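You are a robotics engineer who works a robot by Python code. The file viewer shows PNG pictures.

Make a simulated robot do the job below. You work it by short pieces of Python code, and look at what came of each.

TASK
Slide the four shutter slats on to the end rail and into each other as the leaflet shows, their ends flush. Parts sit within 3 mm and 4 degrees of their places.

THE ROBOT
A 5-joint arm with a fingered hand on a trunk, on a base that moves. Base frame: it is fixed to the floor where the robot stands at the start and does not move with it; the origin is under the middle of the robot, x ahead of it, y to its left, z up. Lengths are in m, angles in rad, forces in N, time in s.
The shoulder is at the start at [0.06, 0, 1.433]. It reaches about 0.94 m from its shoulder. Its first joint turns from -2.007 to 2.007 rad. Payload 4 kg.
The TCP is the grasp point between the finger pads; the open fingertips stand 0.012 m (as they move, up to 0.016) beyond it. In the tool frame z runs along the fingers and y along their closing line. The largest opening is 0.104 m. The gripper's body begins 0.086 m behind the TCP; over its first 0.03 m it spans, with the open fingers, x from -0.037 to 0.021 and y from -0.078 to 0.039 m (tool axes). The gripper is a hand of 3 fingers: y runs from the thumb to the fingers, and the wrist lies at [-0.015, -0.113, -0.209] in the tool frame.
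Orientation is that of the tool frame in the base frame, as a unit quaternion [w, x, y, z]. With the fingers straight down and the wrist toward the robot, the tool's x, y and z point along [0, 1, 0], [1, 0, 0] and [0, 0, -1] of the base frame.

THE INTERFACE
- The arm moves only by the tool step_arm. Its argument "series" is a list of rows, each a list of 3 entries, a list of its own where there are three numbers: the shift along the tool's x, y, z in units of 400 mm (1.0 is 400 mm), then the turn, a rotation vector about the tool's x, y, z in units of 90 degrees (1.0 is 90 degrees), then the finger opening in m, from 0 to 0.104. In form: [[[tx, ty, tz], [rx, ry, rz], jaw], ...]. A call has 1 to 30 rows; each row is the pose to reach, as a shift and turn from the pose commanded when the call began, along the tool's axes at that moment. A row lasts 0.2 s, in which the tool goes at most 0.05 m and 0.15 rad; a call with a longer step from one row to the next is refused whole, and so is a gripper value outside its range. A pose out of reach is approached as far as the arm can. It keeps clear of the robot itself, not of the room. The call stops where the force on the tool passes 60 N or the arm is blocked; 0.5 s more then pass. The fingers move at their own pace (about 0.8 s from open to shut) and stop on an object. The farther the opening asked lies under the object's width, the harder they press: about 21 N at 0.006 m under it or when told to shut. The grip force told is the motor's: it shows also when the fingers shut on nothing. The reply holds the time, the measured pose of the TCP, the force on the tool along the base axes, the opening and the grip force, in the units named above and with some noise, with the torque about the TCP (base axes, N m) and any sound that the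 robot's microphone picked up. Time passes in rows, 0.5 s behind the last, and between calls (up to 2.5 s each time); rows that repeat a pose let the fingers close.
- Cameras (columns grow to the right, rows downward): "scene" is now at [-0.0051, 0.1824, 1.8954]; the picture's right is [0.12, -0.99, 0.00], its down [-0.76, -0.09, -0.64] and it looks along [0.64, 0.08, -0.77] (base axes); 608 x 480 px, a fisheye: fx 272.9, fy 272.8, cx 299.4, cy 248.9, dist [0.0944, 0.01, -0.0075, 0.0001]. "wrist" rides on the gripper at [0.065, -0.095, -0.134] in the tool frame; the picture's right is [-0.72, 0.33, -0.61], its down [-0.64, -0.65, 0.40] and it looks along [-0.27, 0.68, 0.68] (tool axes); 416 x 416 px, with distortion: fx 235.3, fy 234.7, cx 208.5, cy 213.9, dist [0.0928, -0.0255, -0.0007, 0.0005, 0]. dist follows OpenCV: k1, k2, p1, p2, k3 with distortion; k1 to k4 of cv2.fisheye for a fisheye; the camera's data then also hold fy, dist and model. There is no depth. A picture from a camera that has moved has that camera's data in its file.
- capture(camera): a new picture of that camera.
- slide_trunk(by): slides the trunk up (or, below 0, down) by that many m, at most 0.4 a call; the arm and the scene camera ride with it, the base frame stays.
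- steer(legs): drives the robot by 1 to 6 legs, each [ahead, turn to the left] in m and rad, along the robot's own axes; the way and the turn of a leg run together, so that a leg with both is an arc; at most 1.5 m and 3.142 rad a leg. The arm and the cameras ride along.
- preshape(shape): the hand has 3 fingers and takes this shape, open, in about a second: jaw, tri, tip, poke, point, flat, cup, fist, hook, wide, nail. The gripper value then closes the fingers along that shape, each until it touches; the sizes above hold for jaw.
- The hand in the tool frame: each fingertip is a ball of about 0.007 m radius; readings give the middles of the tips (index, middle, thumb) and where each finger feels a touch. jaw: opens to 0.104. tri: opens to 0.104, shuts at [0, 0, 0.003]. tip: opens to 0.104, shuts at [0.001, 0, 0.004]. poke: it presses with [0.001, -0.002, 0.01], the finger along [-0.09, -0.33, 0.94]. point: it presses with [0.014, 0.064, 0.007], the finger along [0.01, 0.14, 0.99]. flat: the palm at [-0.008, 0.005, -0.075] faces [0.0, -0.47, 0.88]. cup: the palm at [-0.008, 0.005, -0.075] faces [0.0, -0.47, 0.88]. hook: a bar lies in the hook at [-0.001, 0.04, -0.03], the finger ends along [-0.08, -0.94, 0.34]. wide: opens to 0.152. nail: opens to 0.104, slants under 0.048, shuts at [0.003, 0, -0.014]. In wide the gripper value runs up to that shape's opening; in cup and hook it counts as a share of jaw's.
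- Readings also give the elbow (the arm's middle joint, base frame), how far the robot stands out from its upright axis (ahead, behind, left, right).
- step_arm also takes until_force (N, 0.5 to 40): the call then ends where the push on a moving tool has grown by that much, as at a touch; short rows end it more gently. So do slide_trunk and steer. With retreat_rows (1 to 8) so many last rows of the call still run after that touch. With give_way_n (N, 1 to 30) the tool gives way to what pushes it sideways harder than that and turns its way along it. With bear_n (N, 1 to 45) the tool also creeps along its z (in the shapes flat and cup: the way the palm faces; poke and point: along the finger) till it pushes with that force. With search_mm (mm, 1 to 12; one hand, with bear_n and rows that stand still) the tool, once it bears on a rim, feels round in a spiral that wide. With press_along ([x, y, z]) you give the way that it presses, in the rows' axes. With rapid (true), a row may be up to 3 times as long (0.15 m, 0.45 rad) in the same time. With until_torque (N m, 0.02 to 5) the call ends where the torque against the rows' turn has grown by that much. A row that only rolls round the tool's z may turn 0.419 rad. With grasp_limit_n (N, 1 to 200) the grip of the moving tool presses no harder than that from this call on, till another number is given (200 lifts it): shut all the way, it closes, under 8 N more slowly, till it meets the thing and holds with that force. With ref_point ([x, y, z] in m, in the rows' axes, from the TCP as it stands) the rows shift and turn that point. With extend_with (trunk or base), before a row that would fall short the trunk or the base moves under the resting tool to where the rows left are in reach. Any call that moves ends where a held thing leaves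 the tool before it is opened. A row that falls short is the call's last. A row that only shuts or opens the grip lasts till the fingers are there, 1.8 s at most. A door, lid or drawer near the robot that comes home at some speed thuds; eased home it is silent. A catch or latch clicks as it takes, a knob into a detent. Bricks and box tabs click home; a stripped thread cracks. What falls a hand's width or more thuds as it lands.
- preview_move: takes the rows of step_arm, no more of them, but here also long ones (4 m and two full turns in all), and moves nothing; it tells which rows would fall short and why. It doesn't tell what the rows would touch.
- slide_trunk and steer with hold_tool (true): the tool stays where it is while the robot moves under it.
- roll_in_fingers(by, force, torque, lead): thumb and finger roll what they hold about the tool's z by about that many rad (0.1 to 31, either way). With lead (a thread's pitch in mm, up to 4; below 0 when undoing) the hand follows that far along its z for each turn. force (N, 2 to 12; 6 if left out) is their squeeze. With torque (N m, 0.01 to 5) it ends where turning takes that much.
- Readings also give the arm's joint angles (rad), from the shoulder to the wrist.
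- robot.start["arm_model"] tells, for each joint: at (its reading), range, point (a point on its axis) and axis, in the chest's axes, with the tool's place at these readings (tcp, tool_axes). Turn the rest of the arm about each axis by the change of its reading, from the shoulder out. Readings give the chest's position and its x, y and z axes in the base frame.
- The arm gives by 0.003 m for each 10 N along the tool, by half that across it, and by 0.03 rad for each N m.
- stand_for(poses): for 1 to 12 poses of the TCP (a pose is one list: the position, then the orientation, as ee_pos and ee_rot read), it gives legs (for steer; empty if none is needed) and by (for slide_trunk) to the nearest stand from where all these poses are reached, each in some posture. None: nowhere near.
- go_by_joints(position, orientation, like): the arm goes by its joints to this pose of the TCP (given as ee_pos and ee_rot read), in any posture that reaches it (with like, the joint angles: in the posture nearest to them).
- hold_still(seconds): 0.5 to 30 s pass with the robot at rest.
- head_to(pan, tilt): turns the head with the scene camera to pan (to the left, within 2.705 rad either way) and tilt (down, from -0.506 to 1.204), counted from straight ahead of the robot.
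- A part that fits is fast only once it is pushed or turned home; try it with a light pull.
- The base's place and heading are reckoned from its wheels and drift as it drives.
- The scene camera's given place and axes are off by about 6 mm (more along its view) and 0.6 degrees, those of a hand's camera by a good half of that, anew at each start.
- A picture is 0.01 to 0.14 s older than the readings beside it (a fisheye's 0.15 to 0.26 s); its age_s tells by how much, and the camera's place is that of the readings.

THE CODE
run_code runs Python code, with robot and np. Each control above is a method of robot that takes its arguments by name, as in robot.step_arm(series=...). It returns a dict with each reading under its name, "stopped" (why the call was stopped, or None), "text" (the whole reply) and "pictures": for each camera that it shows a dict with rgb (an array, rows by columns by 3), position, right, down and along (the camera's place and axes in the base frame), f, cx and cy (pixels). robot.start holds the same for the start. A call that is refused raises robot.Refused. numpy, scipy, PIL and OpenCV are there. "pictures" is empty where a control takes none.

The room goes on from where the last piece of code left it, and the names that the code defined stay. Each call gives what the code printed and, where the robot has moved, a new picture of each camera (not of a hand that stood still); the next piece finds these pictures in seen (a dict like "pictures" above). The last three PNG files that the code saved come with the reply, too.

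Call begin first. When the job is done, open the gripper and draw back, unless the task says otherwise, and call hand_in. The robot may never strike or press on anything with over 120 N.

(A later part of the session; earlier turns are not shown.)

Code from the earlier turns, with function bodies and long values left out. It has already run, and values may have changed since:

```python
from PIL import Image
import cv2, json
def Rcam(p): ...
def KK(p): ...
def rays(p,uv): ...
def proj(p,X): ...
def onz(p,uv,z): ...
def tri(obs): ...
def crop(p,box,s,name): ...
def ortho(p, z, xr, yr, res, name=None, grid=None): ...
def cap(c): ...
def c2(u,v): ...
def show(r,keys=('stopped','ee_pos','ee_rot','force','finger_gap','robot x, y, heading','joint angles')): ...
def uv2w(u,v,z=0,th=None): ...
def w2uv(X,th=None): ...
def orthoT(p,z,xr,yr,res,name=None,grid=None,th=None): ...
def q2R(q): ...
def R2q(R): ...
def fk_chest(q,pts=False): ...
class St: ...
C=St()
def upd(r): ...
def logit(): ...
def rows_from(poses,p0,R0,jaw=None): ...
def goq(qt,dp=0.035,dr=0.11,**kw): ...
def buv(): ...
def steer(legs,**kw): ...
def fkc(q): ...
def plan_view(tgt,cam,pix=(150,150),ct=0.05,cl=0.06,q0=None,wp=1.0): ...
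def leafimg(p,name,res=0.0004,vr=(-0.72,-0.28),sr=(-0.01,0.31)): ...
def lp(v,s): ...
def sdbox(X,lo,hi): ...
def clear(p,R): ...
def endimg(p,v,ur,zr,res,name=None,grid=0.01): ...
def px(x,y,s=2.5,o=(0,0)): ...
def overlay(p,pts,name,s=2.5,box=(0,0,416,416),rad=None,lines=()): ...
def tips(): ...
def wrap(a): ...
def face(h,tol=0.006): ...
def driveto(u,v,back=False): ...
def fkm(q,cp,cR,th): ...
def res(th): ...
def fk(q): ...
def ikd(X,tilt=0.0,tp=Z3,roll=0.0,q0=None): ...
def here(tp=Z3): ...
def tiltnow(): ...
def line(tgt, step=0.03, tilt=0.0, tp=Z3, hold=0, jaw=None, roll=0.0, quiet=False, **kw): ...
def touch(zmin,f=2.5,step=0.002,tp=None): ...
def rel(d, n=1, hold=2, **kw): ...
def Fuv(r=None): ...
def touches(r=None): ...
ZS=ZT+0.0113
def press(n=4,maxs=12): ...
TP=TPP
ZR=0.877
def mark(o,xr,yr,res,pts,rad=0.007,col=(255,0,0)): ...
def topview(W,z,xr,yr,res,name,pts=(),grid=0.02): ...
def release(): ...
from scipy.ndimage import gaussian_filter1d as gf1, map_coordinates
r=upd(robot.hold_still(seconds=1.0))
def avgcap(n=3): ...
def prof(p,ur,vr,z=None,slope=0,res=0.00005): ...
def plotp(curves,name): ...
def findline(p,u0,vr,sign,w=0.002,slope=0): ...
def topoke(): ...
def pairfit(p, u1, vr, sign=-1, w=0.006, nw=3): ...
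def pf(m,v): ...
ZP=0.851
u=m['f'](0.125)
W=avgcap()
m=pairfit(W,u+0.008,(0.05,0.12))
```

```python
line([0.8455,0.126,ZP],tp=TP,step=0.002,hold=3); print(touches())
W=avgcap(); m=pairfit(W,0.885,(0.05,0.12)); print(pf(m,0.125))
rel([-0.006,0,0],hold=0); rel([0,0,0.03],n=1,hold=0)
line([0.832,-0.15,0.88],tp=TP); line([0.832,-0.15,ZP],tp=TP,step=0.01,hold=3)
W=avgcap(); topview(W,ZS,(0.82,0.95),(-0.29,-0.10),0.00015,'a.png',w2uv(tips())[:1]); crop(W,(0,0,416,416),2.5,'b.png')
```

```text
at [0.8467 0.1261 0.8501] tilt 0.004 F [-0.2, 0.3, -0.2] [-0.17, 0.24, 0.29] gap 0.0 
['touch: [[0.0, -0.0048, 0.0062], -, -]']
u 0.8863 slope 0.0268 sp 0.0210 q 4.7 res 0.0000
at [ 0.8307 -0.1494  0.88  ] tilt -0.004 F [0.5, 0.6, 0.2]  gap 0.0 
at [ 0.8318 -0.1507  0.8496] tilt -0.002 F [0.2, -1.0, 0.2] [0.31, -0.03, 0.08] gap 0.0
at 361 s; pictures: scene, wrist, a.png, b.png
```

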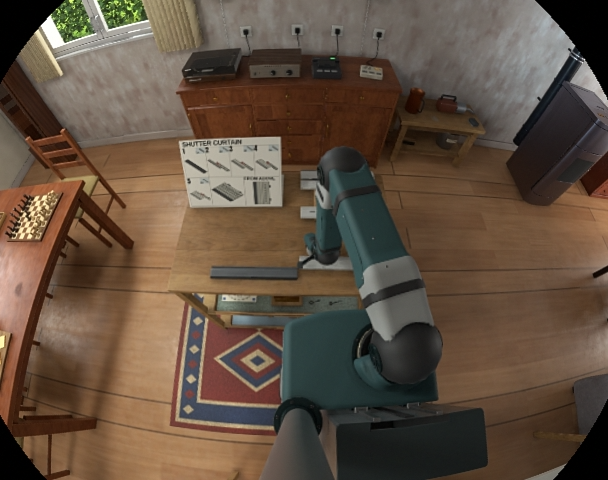

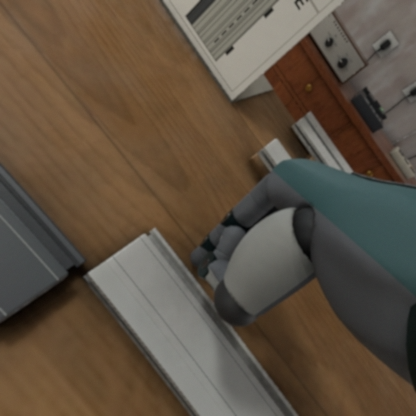

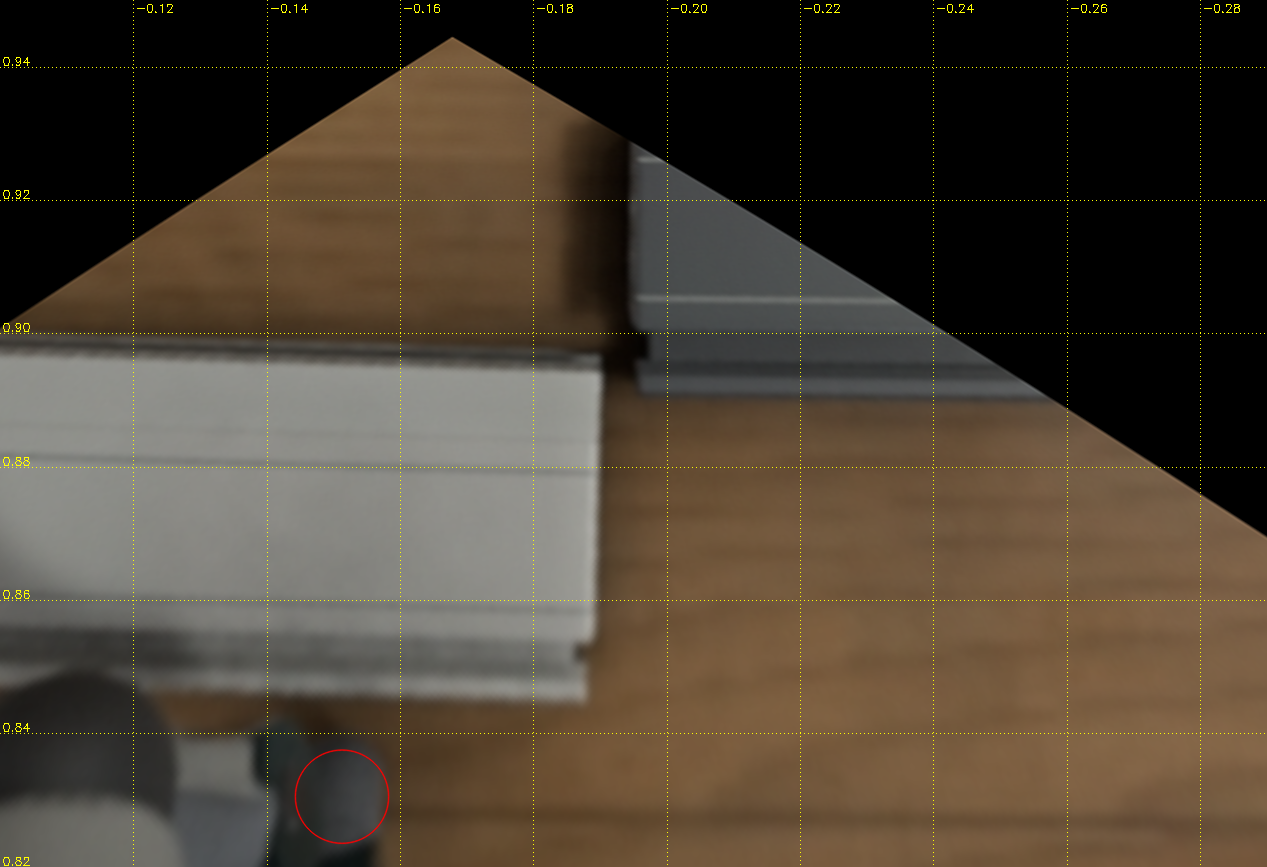

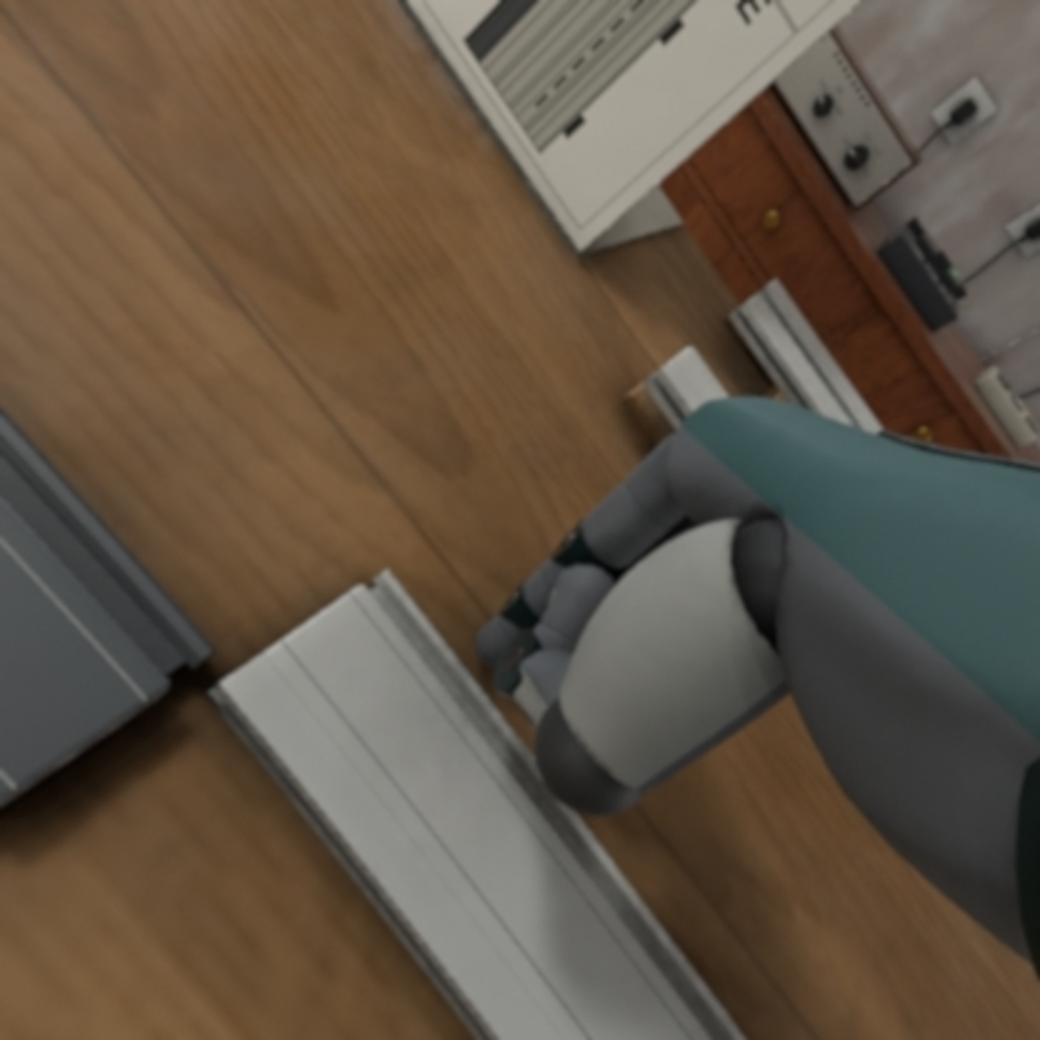

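```python
D0=0.0231
def joint(p,u2,u1,vj,sign,pr=True):
    a,_=findline(p,u2,(vj-0.026,vj-0.005),sign,w=0.003)
    l=[findline(p,a,vr,sign,w=0.0012) for vr in ((vj-0.015,vj-0.005),(vj-0.026,vj-0.015))]
    m=pairfit(p,u1,(vj+0.012,vj+0.055),w=0.005)
    u2=(l[0][0]+l[1][0])/2+0.015*0.012; e=u2-m['f'](vj)-D0
    if pr: print('prev %.4f (q %.1f %.1f)'%(u2,l[0][1],l[1][1]),pf(m,vj),'ERR %.2f mm'%(e*1000))
    return e,u2,m['f'](vj),m
e,u2,u1,m=joint(W,0.905,0.879,-0.195,1)
line([u1-0.0425,-0.15,ZP],tp=TP,step=0.002,hold=2)
for i in range(14):
    W=avgcap(2); e,u2,u1,m=joint(W,u2,u1,-0.195,1); print('   ',here(TP),touches())
    if e<0.0003: break
    rel([min(0.001,max(0.0004,e*0.5)),0,0],hold=1)
topview(W,ZS,(0.82,0.95),(-0.29,-0.10),0.00015,'a.png',w2uv(tips())[:1])
```

```text
prev 0.9053 (q 11.7 11.3) u 0.8790 slope 0.0288 sp 0.0208 q 4.0 res 0.0000 ERR 3.23 mm
at [ 0.8371 -0.1509  0.8508] tilt -0.003 F [-0.1, -0.3, -0.2] [-0.37, -0.26, 0.23] gap 0.0 
prev 0.9054 (q 10.5 10.1) u 0.8790 slope 0.0323 sp 0.0208 q 3.6 res 0.0000 ERR 3.28 mm
    [ 0.8371 -0.1509  0.8508] []
prev 0.9052 (q 10.6 10.5) u 0.8784 slope 0.0297 sp 0.0211 q 3.6 res 0.0000 ERR 3.70 mm
    [ 0.8387 -0.1493  0.8519] []
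prev 0.9058 (q 10.6 10.3) u 0.8792 slope 0.0297 sp 0.0210 q 3.6 res 0.0000 ERR 3.48 mm
    [ 0.8397 -0.1511  0.8521] []
prev 0.9058 (q 9.8 9.6) u 0.8792 slope 0.0288 sp 0.0210 q 3.4 res 0.0000 ERR 3.48 mm
    [ 0.8399 -0.1508  0.8525] []
prev 0.9047 (q 10.2 10.0) u 0.8791 slope 0.0262 sp 0.0209 q 3.4 res 0.0000 ERR 2.42 mm
    [ 0.8409 -0.1494  0.8526] ['touch: [[0.0032, -0.0041, 0.0078], -, -]']
prev 0.9066 (q 10.0 9.7) u 0.8831 slope 0.0174 sp 0.0208 q 3.5 res 0.0000 ERR 0.41 mm
    [ 0.8438 -0.1513  0.853 ] ['touch: [[0.0036, -0.0033, 0.0074], -, -]']
prev 0.9067 (q 10.1 10.0) u 0.8832 slope 0.0183 sp 0.0208 q 3.4 res 0.0000 ERR 0.41 mm
    [ 0.8438 -0.1513  0.853 ] ['touch: [[0.003, -0.0046, 0.0066], -, -]']
prev 0.9054 (q 9.4 9.0) u 0.8832 slope 0.0174 sp 0.0208 q 3.1 res 0.0000 ERR -0.88 mm
    [ 0.845  -0.1509  0.8521] []
at 367 s; pictures: scene, wrist, a.png
```

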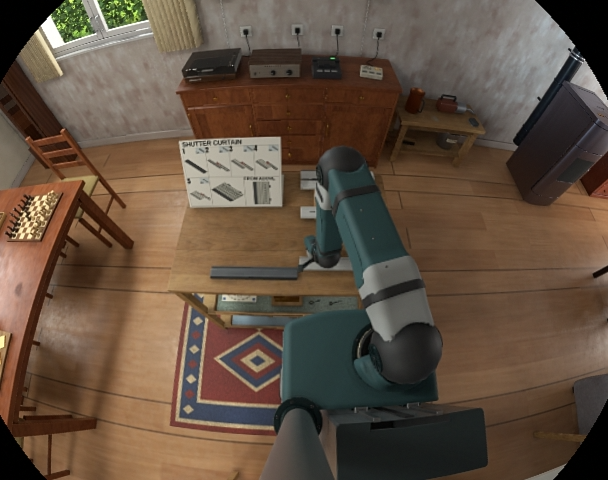

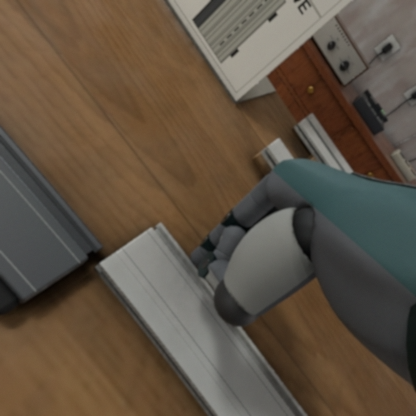

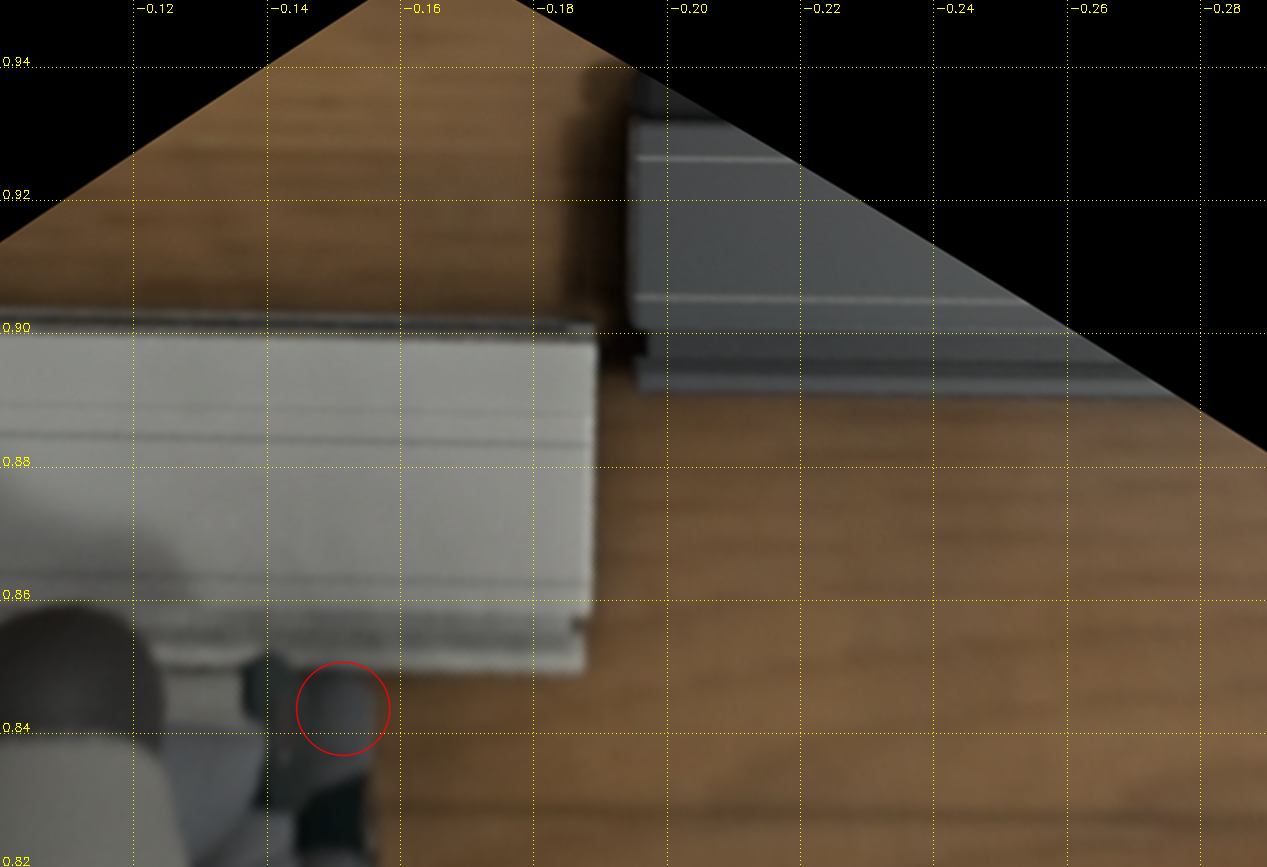

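```python
rel([-0.006,0,0],hold=0); rel([0,0,0.03],n=1,hold=0)
line([0.881,0.168,0.882],tp=TP,hold=2)
W=avgcap(2); m=pairfit(W,0.887,(0.05,0.12)); print(pf(m,0.15)); ut=m['f'](0.15)-0.006
line([ut,0.168,ZP],tp=TP,step=0.01,hold=1)
for vv in (0.157,0.152,0.147,0.142,0.137):
    line([ut+0.012*(vv-0.157),vv,ZP],tp=TP,step=0.002,hold=2); print('  ',Fuv(),touches())
rel([0,0.006,0],hold=0); rel([0,0,0.03],n=1,hold=0)
line([0.85,-0.16,0.88],tp=TP,hold=3)
W=avgcap(); topview(W,ZS,(0.82,0.95),(-0.29,-0.10),0.00015,'a.png')
```

```text
at [0.8812 0.1692 0.8822] tilt 0.003 F [0.0, -0.3, -1.0] [-0.38, 0.32, -0.18] gap 0.0 
u 0.8879 slope 0.0155 sp 0.0210 q 4.9 res 0.0000
at [0.8821 0.1667 0.8508] tilt -0.002 F [0.1, -0.7, -0.4]  gap 0.0 
at [0.8816 0.1569 0.8512] tilt -0.001 F [0.6, -0.7, -0.6] [0.24, -0.23, -0.01] gap 0.0 
   [ 0.14 -0.3  -0.01] []
at [0.8819 0.1535 0.8508] tilt 0.004 F [-0.1, -0.2, 0.3] [-0.18, -0.21, -0.17] gap 0.0 
   [-0.25 -0.13 -0.17] []
at [0.8838 0.1468 0.8511] tilt -0.010 F [0.4, 1.1, 0.0] [-0.03, -0.07, -0.15] gap 0.0 
   [-0.05 -0.05 -0.15] []
at [0.8799 0.1416 0.8522] tilt -0.000 F [-0.1, 0.2, -1.2] [0.16, 0.2, 0.23] gap 0.0 
   [0.22 0.13 0.23] []
at [0.8816 0.1372 0.8505] tilt 0.006 F [0.0, 0.8, 0.5] [-0.45, 0.14, 0.46] gap 0.0 
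   [-0.37  0.3   0.46] []
at [ 0.85   -0.1606  0.878 ] tilt -0.008 F [-0.2, 0.6, 0.4] [0.12, -0.19, 0.14] gap 0.0
at 385 s; pictures: scene, wrist, a.png
```

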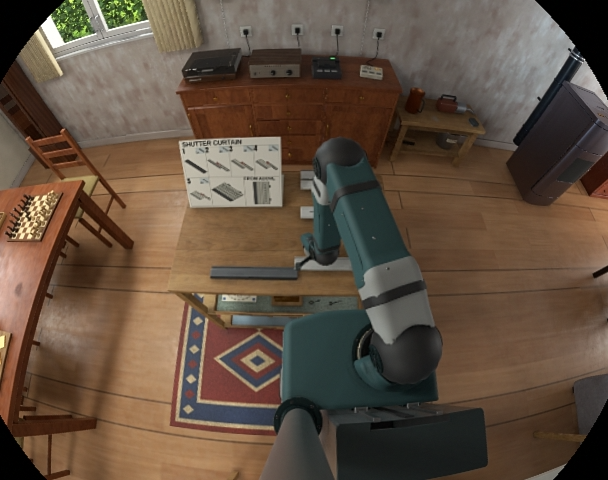

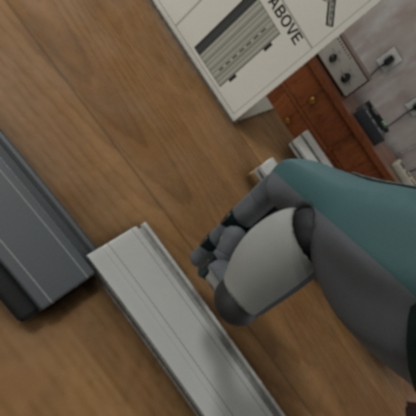

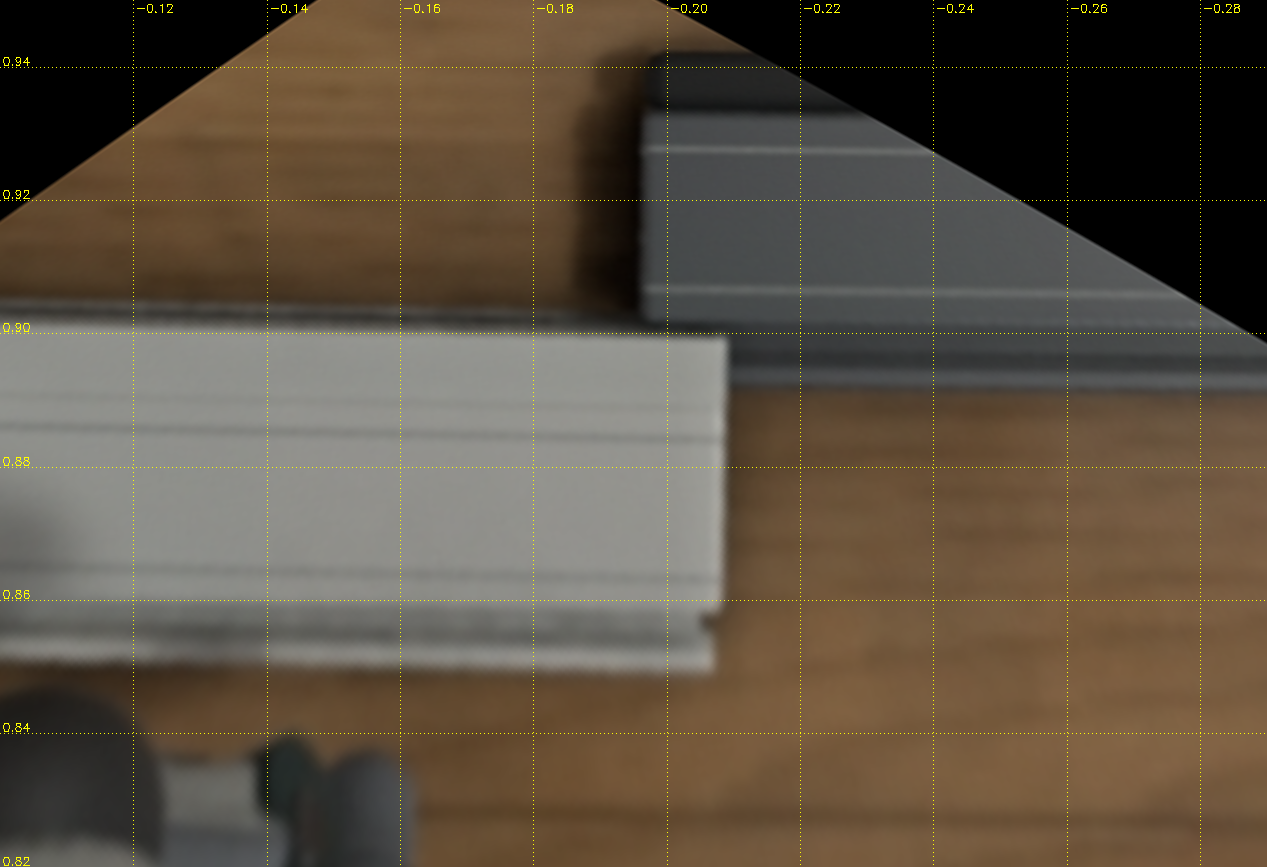

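```python
def upush(v): return 0.8819+0.0135*(v-0.15)
line([upush(0.15),0.148,0.882],tp=TP); line([upush(0.15),0.148,ZP],tp=TP,step=0.01,hold=1)
for vv in (0.10,0.05,-0.03):
    r=line([upush(vv),vv,ZP],tp=TP,step=0.005,hold=2,until_force=7); print('  ',Fuv(),touches())
    if r['stopped']: break
S=cap('scene'); orthoT(S,ZS,(0.70,1.05),(-0.75,0.25),0.001,'b.png',0.05)
W=avgcap(2); topview(W,ZS,(0.82,0.95),(-0.22,0.0),0.0002,'a.png',w2uv(tips())[:1])
```

```text
at [0.8824 0.1486 0.882 ] tilt 0.003 F [-0.6, 0.0, 0.5]  gap 0.0 
at [0.8836 0.1468 0.851 ] tilt 0.003 F [0.7, -0.4, 0.0]  gap 0.0 
at [0.8802 0.1006 0.8502] tilt -0.003 F [-0.2, 0.2, 0.0] [-0.36, 0.07, 0.26] gap 0.0 
   [-0.31  0.2   0.26] []
at [0.8815 0.05   0.8511] tilt 0.000 F [-0.6, 0.4, -0.1] [-0.27, -0.02, 0.58] gap 0.0 
   [-0.26  0.08  0.58] []
at [ 0.8778 -0.0306  0.8519] tilt 0.002 F [-0.3, 0.0, 0.1] [-0.05, -0.11, 0.35] gap 0.0 
   [-0.09 -0.08  0.35] []
at 400 s; pictures: scene, wrist, b.png, a.png
```

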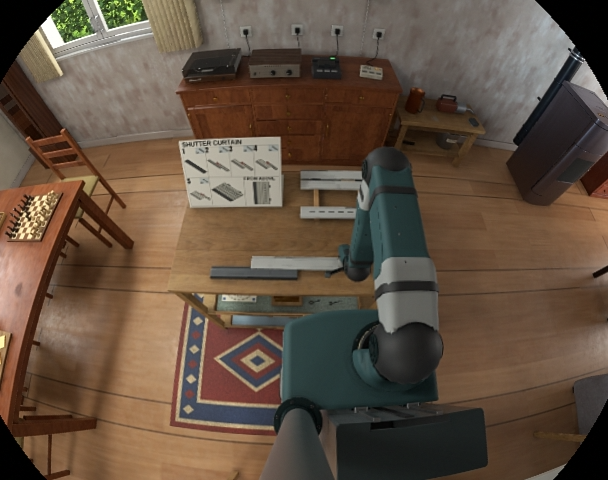

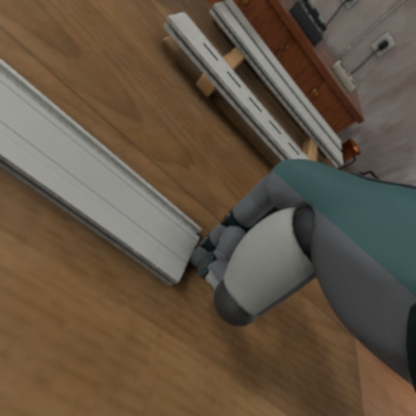

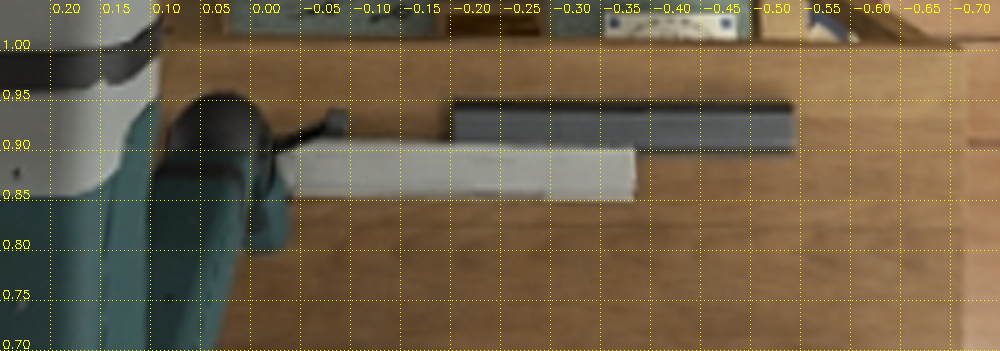

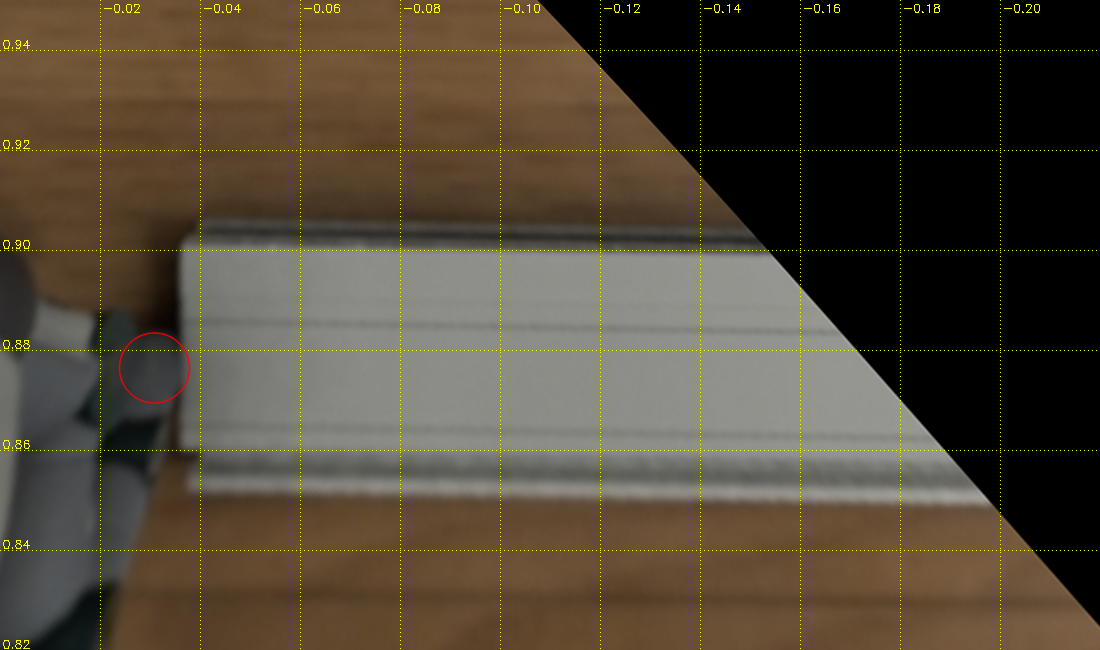

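```python
def endpos(p,ur,v0,w=0.02,slope=0.0135):
    vs=np.arange(v0-w,v0+w,0.00005); us=np.arange(ur[0],ur[1],0.0003); V,U=np.meshgrid(vs,us,indexing='ij')
    uv=proj(p,uv2w(U,V-slope*(U-np.mean(ur)),ZS)); I=map_coordinates(p['g'],np.nan_to_num(uv[:,::-1].T),order=3,mode='nearest').reshape(U.shape).mean(1)
    d=-gf1(I,8,order=1,mode='nearest'); i=np.argmax(d); return vs[i],d[i]*20
for vv in (-0.11,-0.18):
    r=line([upush(vv),vv,ZP],tp=TP,step=0.005,hold=2,until_force=7); print('  ',Fuv(),touches())
    if r['stopped']: break
W=avgcap(2); topview(W,ZS,(0.82,0.95),(-0.30,-0.14),0.00015,'a.png',w2uv(tips())[:1])
print(endpos(W,(0.908,0.925),-0.196,0.008),endpos(W,(0.888,0.897),-0.188,0.008))
```

```text
at [ 0.8802 -0.1097  0.8506] tilt -0.002 F [-0.5, 0.0, 0.2] [0.15, 0.07, 0.11] gap 0.0 
   [0.17 0.01 0.11] []
at [ 0.877  -0.1791  0.8507] tilt -0.003 F [0.3, -0.1, 1.2] [0.06, 0.26, 0.12] gap 0.0 
   [0.15 0.22 0.12] []
(np.float64(-0.1960500000000009), np.float32(28.28436)) (np.float64(-0.187100000000001), np.float32(56.10113))
at 408 s; pictures: scene, wrist, a.png
```

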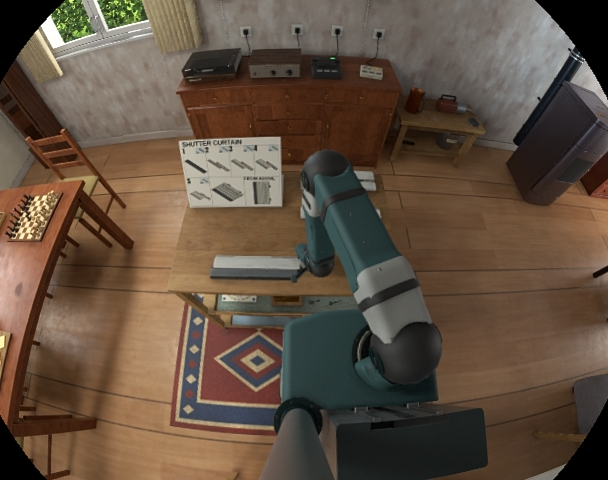

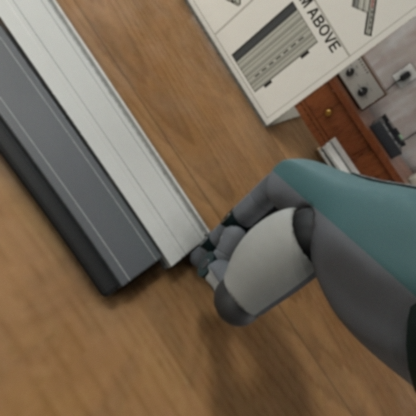

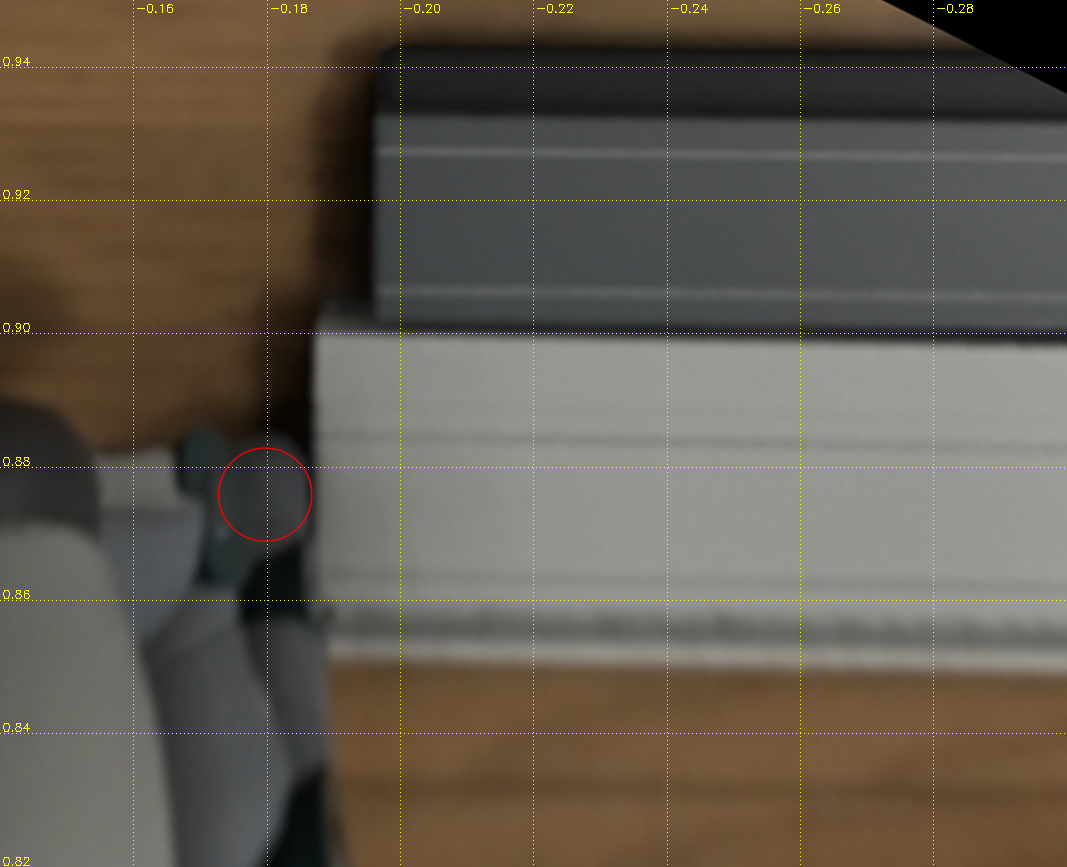

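```python
def flush(uprev,uslat,v0,vs,n=14,tol=0.0007):
    for i in range(n):
        W=avgcap(2); a,qa=endpos(W,uprev,v0,0.005); b,qb=endpos(W,uslat,vs,0.007); v0,vs=a,b
        e=b-a-0.0135*(np.mean(uprev)-np.mean(uslat)); print('prev %.4f slat %.4f proud %.2f mm q %.0f %.0f'%(a,b,e*1000,qa,qb))
        if e<tol: break
        rel([0,-min(0.004,max(0.0005,(e-0.0008)*0.6)),0],n=2,hold=1)
    return W,a,b
W,a,b=flush((0.908,0.925),(0.888,0.897),-0.196,-0.187)
rel([0,0.008,0],hold=0); rel([0,0,0.03],n=1,hold=0)
line([0.83,-0.18,0.885],tp=TP,hold=3)
W=avgcap(); topview(W,ZS,(0.82,0.95),(-0.32,-0.14),0.00015,'a.png')
print(pf(pairfit(W,0.9275,(-0.25,-0.205),sign=1),-0.2),pf(pairfit(W,0.885,(-0.27,-0.205)),-0.2),endpos(W,(0.908,0.925),-0.196,0.008),endpos(W,(0.87,0.897),-0.196,0.008))
```

```text
prev -0.1961 slat -0.1871 proud 8.68 mm q 29 58
prev -0.1964 slat -0.1900 proud 6.03 mm q 28 58
prev -0.1966 slat -0.1938 proud 2.48 mm q 29 60
prev -0.1968 slat -0.1947 proud 1.83 mm q 28 59
prev -0.1968 slat -0.1955 proud 1.03 mm q 29 60
prev -0.1977 slat -0.1971 proud 0.28 mm q 27 58
at [ 0.8298 -0.1814  0.8859] tilt 0.003 F [-0.2, 0.2, 0.4] [-0.4, -0.16, 0.2] gap 0.0 
code52:12: RuntimeWarning: Mean of empty slice
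  return us,np.nanmean(I,1)
u 0.9256 slope 0.0300 sp 0.0202 q nan res 0.0003 u 0.8821 slope 0.0185 sp 0.0210 q 4.8 res 0.0000 (np.float64(-0.19630000000000086), np.float32(33.690575)) (np.float64(-0.19580000000000092), np.float32(65.2213))
at 414 s; pictures: scene, wrist, a.png
```

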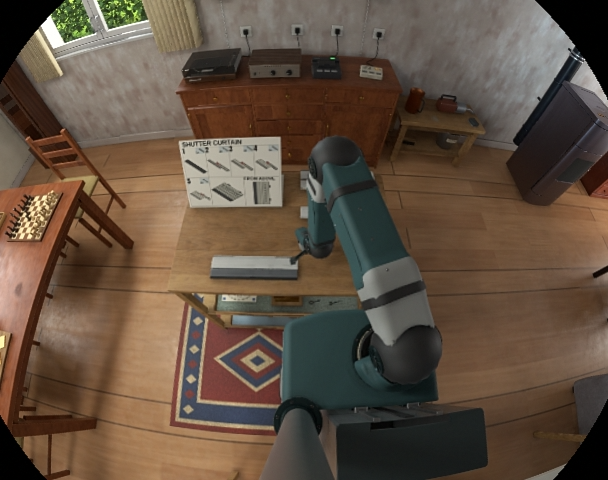

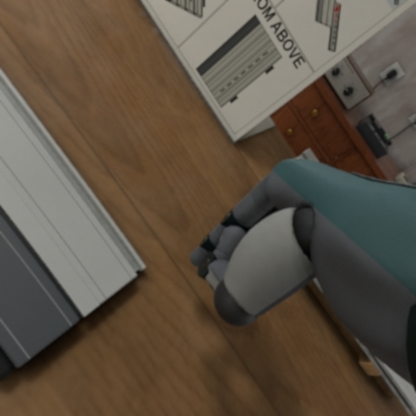

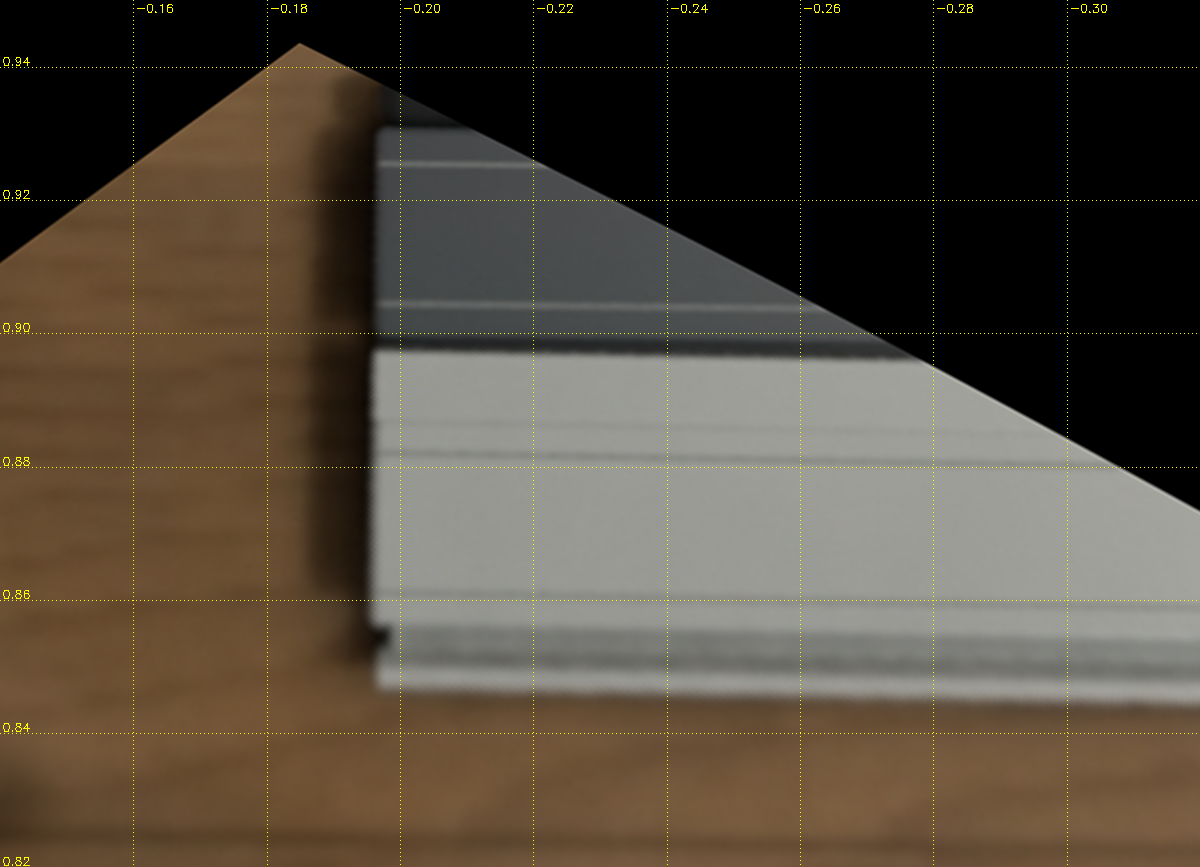

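```python
line([0.75,-0.05,0.95],tp=TP)
upd(robot.preshape(shape='jaw')); C.jaw=0.104
line([0.62,-0.03,0.96])
r=upd(robot.slide_trunk(by=-0.17,hold_tool=True)); print(r['stopped'],here(),C.cp)
line([0.50,-0.03,0.93],hold=3)
W=avgcap(); topview(W,ZR,(0.36,0.62),(-0.22,0.1),0.00027,'a.png',w2uv(tips())); crop(W,(0,0,416,416),2.5,'b.png'); print(C.q)
```

```text
at [ 0.7497 -0.0494  0.9478] tilt -0.002 F [-0.4, -0.1, -0.5]  gap 0.0 
at [ 0.6208 -0.028   0.9605] tilt -0.001 F [1.1, -0.7, -0.4]  gap 0.0967 
None [ 0.6203 -0.0283  0.9609] [1.2345 0.4722 1.2071]
at [ 0.5007 -0.0286  0.9298] tilt -0.006 F [-1.0, 0.5, 0.2] [-0.23, 0.17, -0.09] gap 0.0967 
[ 0.009  1.192  0.942  0.367 -0.005]
at 424 s; pictures: scene, wrist, a.png, b.png
```

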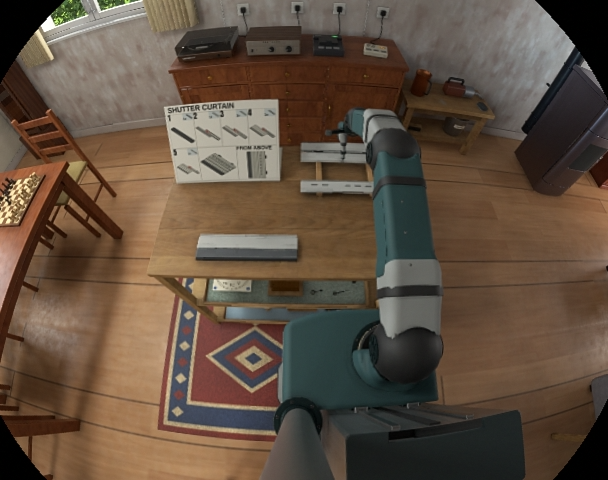

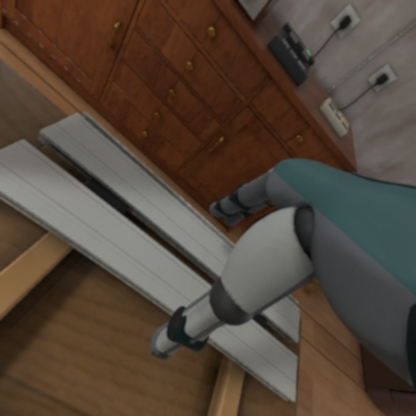

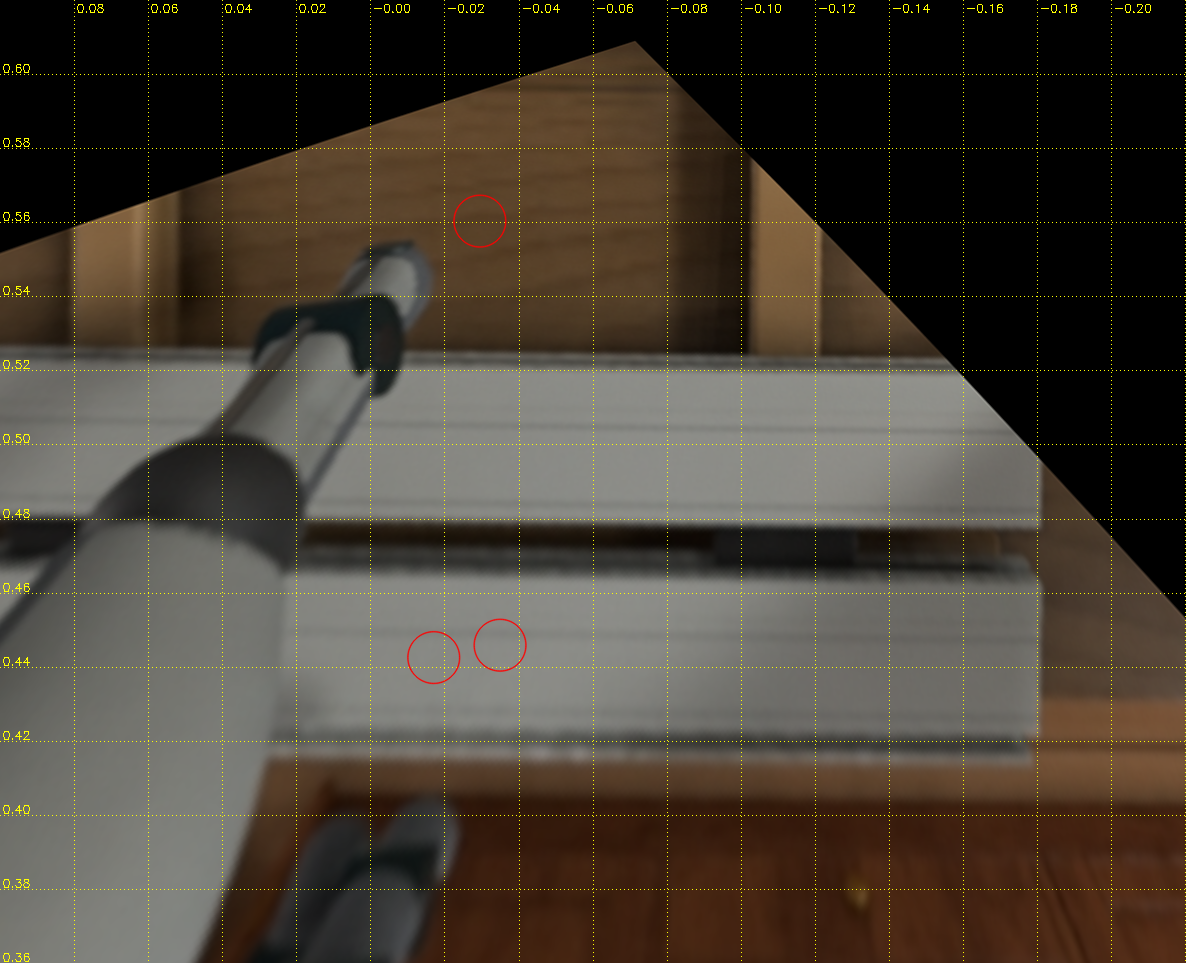

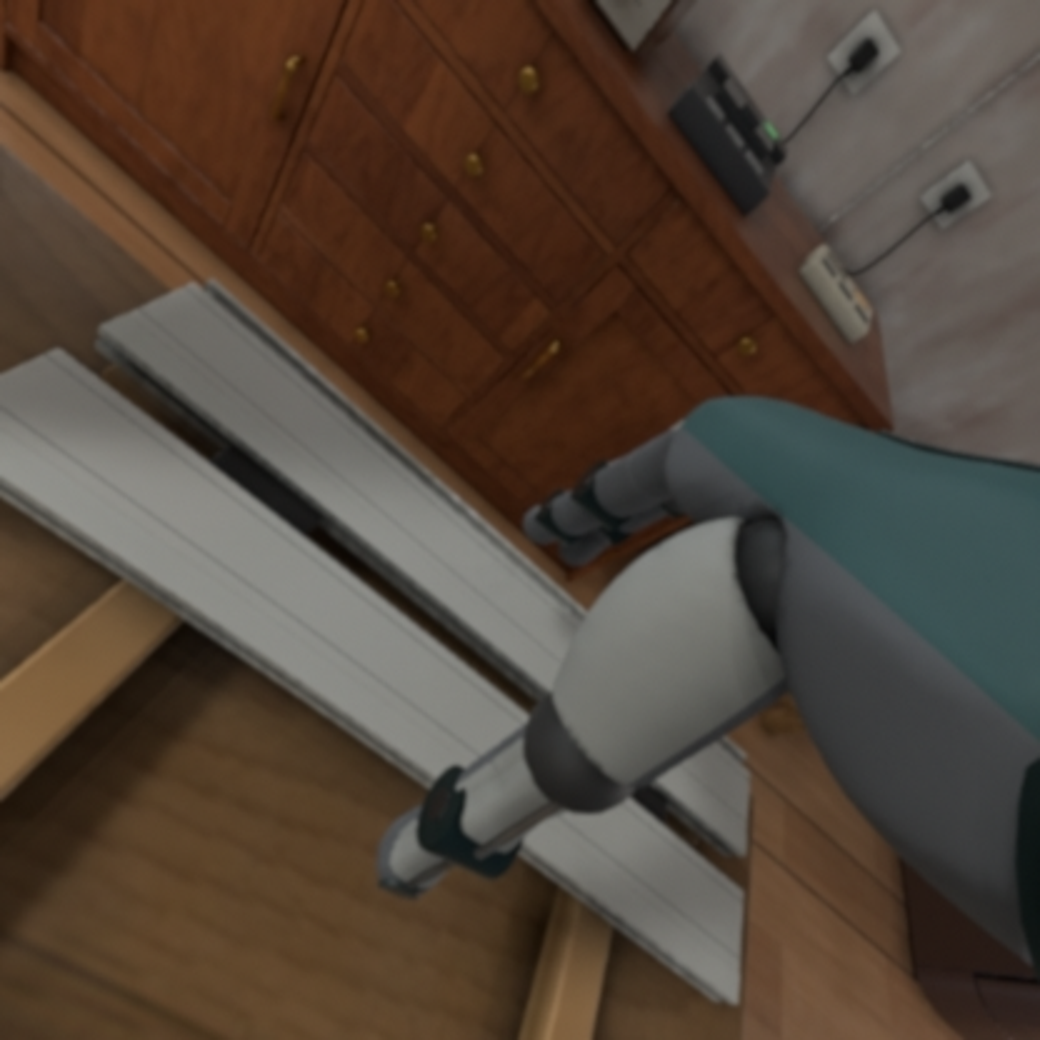

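```python
C.jaw=0.07; r=rel([0,0,0],hold=5); print(r['fingertips'])
TF=np.mean(np.array(r['fingertips'])[:2],0)
line([0.4735,-0.010,0.892],tp=TF,step=0.01,hold=2)
W=avgcap(2); m=pairfit(W,0.5055,(-0.12,-0.05)) if False else None
line([0.4735,-0.010,0.8845],tp=TF,step=0.003,hold=2); print(w2uv(tips()),touches())
for i in range(4):
    rel([0,0,-0.0015],hold=2); print(here(TF),Fuv(),touches())
    if touches() or here(TF)[2]<0.880: break
W=avgcap(2); topview(W,ZR,(0.38,0.60),(-0.2,0.06),0.00022,'a.png',w2uv(tips()))
```

```text
[[0.0058, 0.0421, 0.0042], [-0.0107, 0.0419, 0.0037], [-0.0003, -0.0422, 0.0029]]
at [ 0.4722 -0.011   0.8918] tilt 0.000 F [-0.5, -0.8, 0.3] [0.17, -0.24, 0.1] gap 0.0685 
at [ 0.4735 -0.0116  0.8844] tilt 0.002 F [-0.2, 0.2, -0.3] [-0.35, -0.41, 0.19] gap 0.0685 
[[ 0.4731 -0.0198  0.8842]
 [ 0.4738 -0.0033  0.8847]
 [ 0.558  -0.0162  0.8855]] []
[ 0.4741 -0.0111  0.8834] [ 0.06 -0.02  0.17] []
[ 0.4734 -0.0106  0.8809] [-0.18 -0.45 -0.12] []
[ 0.4734 -0.0104  0.8789] [ 0.51 -0.12 -0.09] []
at 432 s; pictures: scene, wrist, a.png
```

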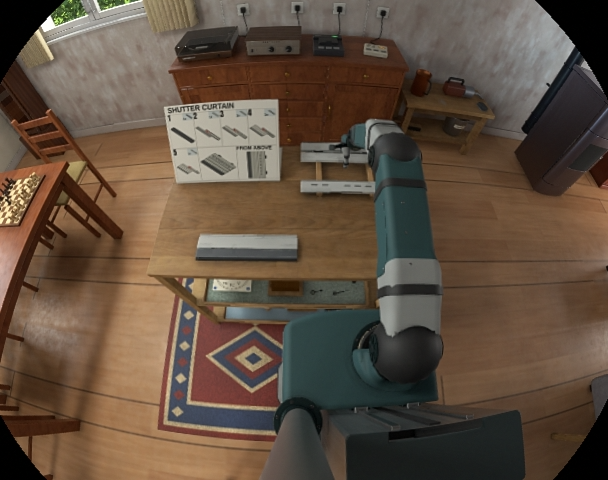

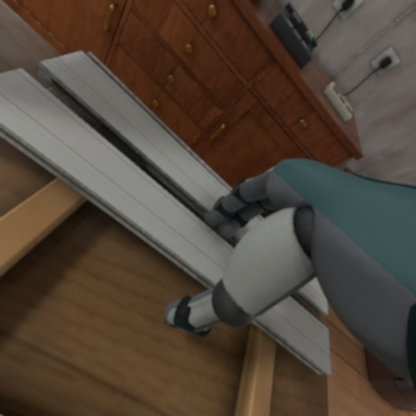

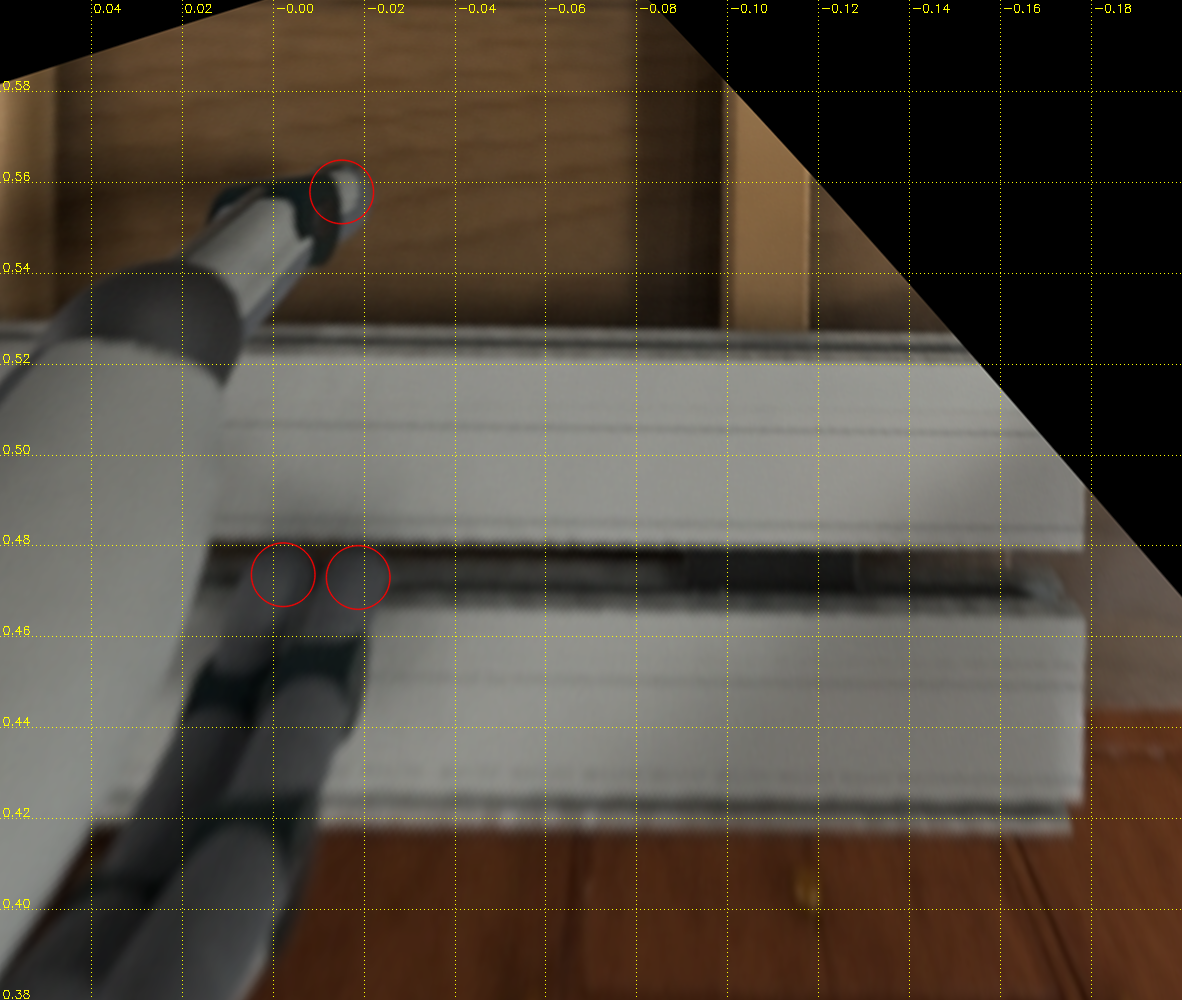

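```python
rel([0.012,0,0],n=4,hold=1); print(here(TF),Fuv(),touches())
rel([0.004,0,-0.005],n=3,hold=1); print(here(TF),Fuv(),touches())
rel([0.03,0,0],n=8,hold=2); print(here(TF),Fuv(),touches())
rel([-0.004,0,0],hold=0); rel([0,0,0.03],n=3,hold=0)
C.jaw=0.066
line([0.46,-0.028,0.90],hold=3); print(C.q,C.r['fingertips'])
W=avgcap(2); topview(W,ZR,(0.38,0.60),(-0.2,0.06),0.00022,'a.png',w2uv(tips()))
```

```text
[ 0.4861 -0.0115  0.8793] [-0.07  0.35 -0.2 ] []
[ 0.4907 -0.0105  0.8732] [-0.3 -0.2  0.2] []
[ 0.5205 -0.0114  0.8751] [-0.07  0.25  0.52] []
at [ 0.4585 -0.0296  0.8999] tilt -0.002 F [0.2, 0.3, 0.3] [-0.28, 0.05, 0.24] gap 0.0649 
[0.009 1.543 0.332 0.623 0.007] [[0.0064, 0.0389, 0.0037], [-0.0102, 0.0399, 0.0041], [0.0, -0.041, 0.0026]]
at 441 s; pictures: scene, wrist, a.png
```

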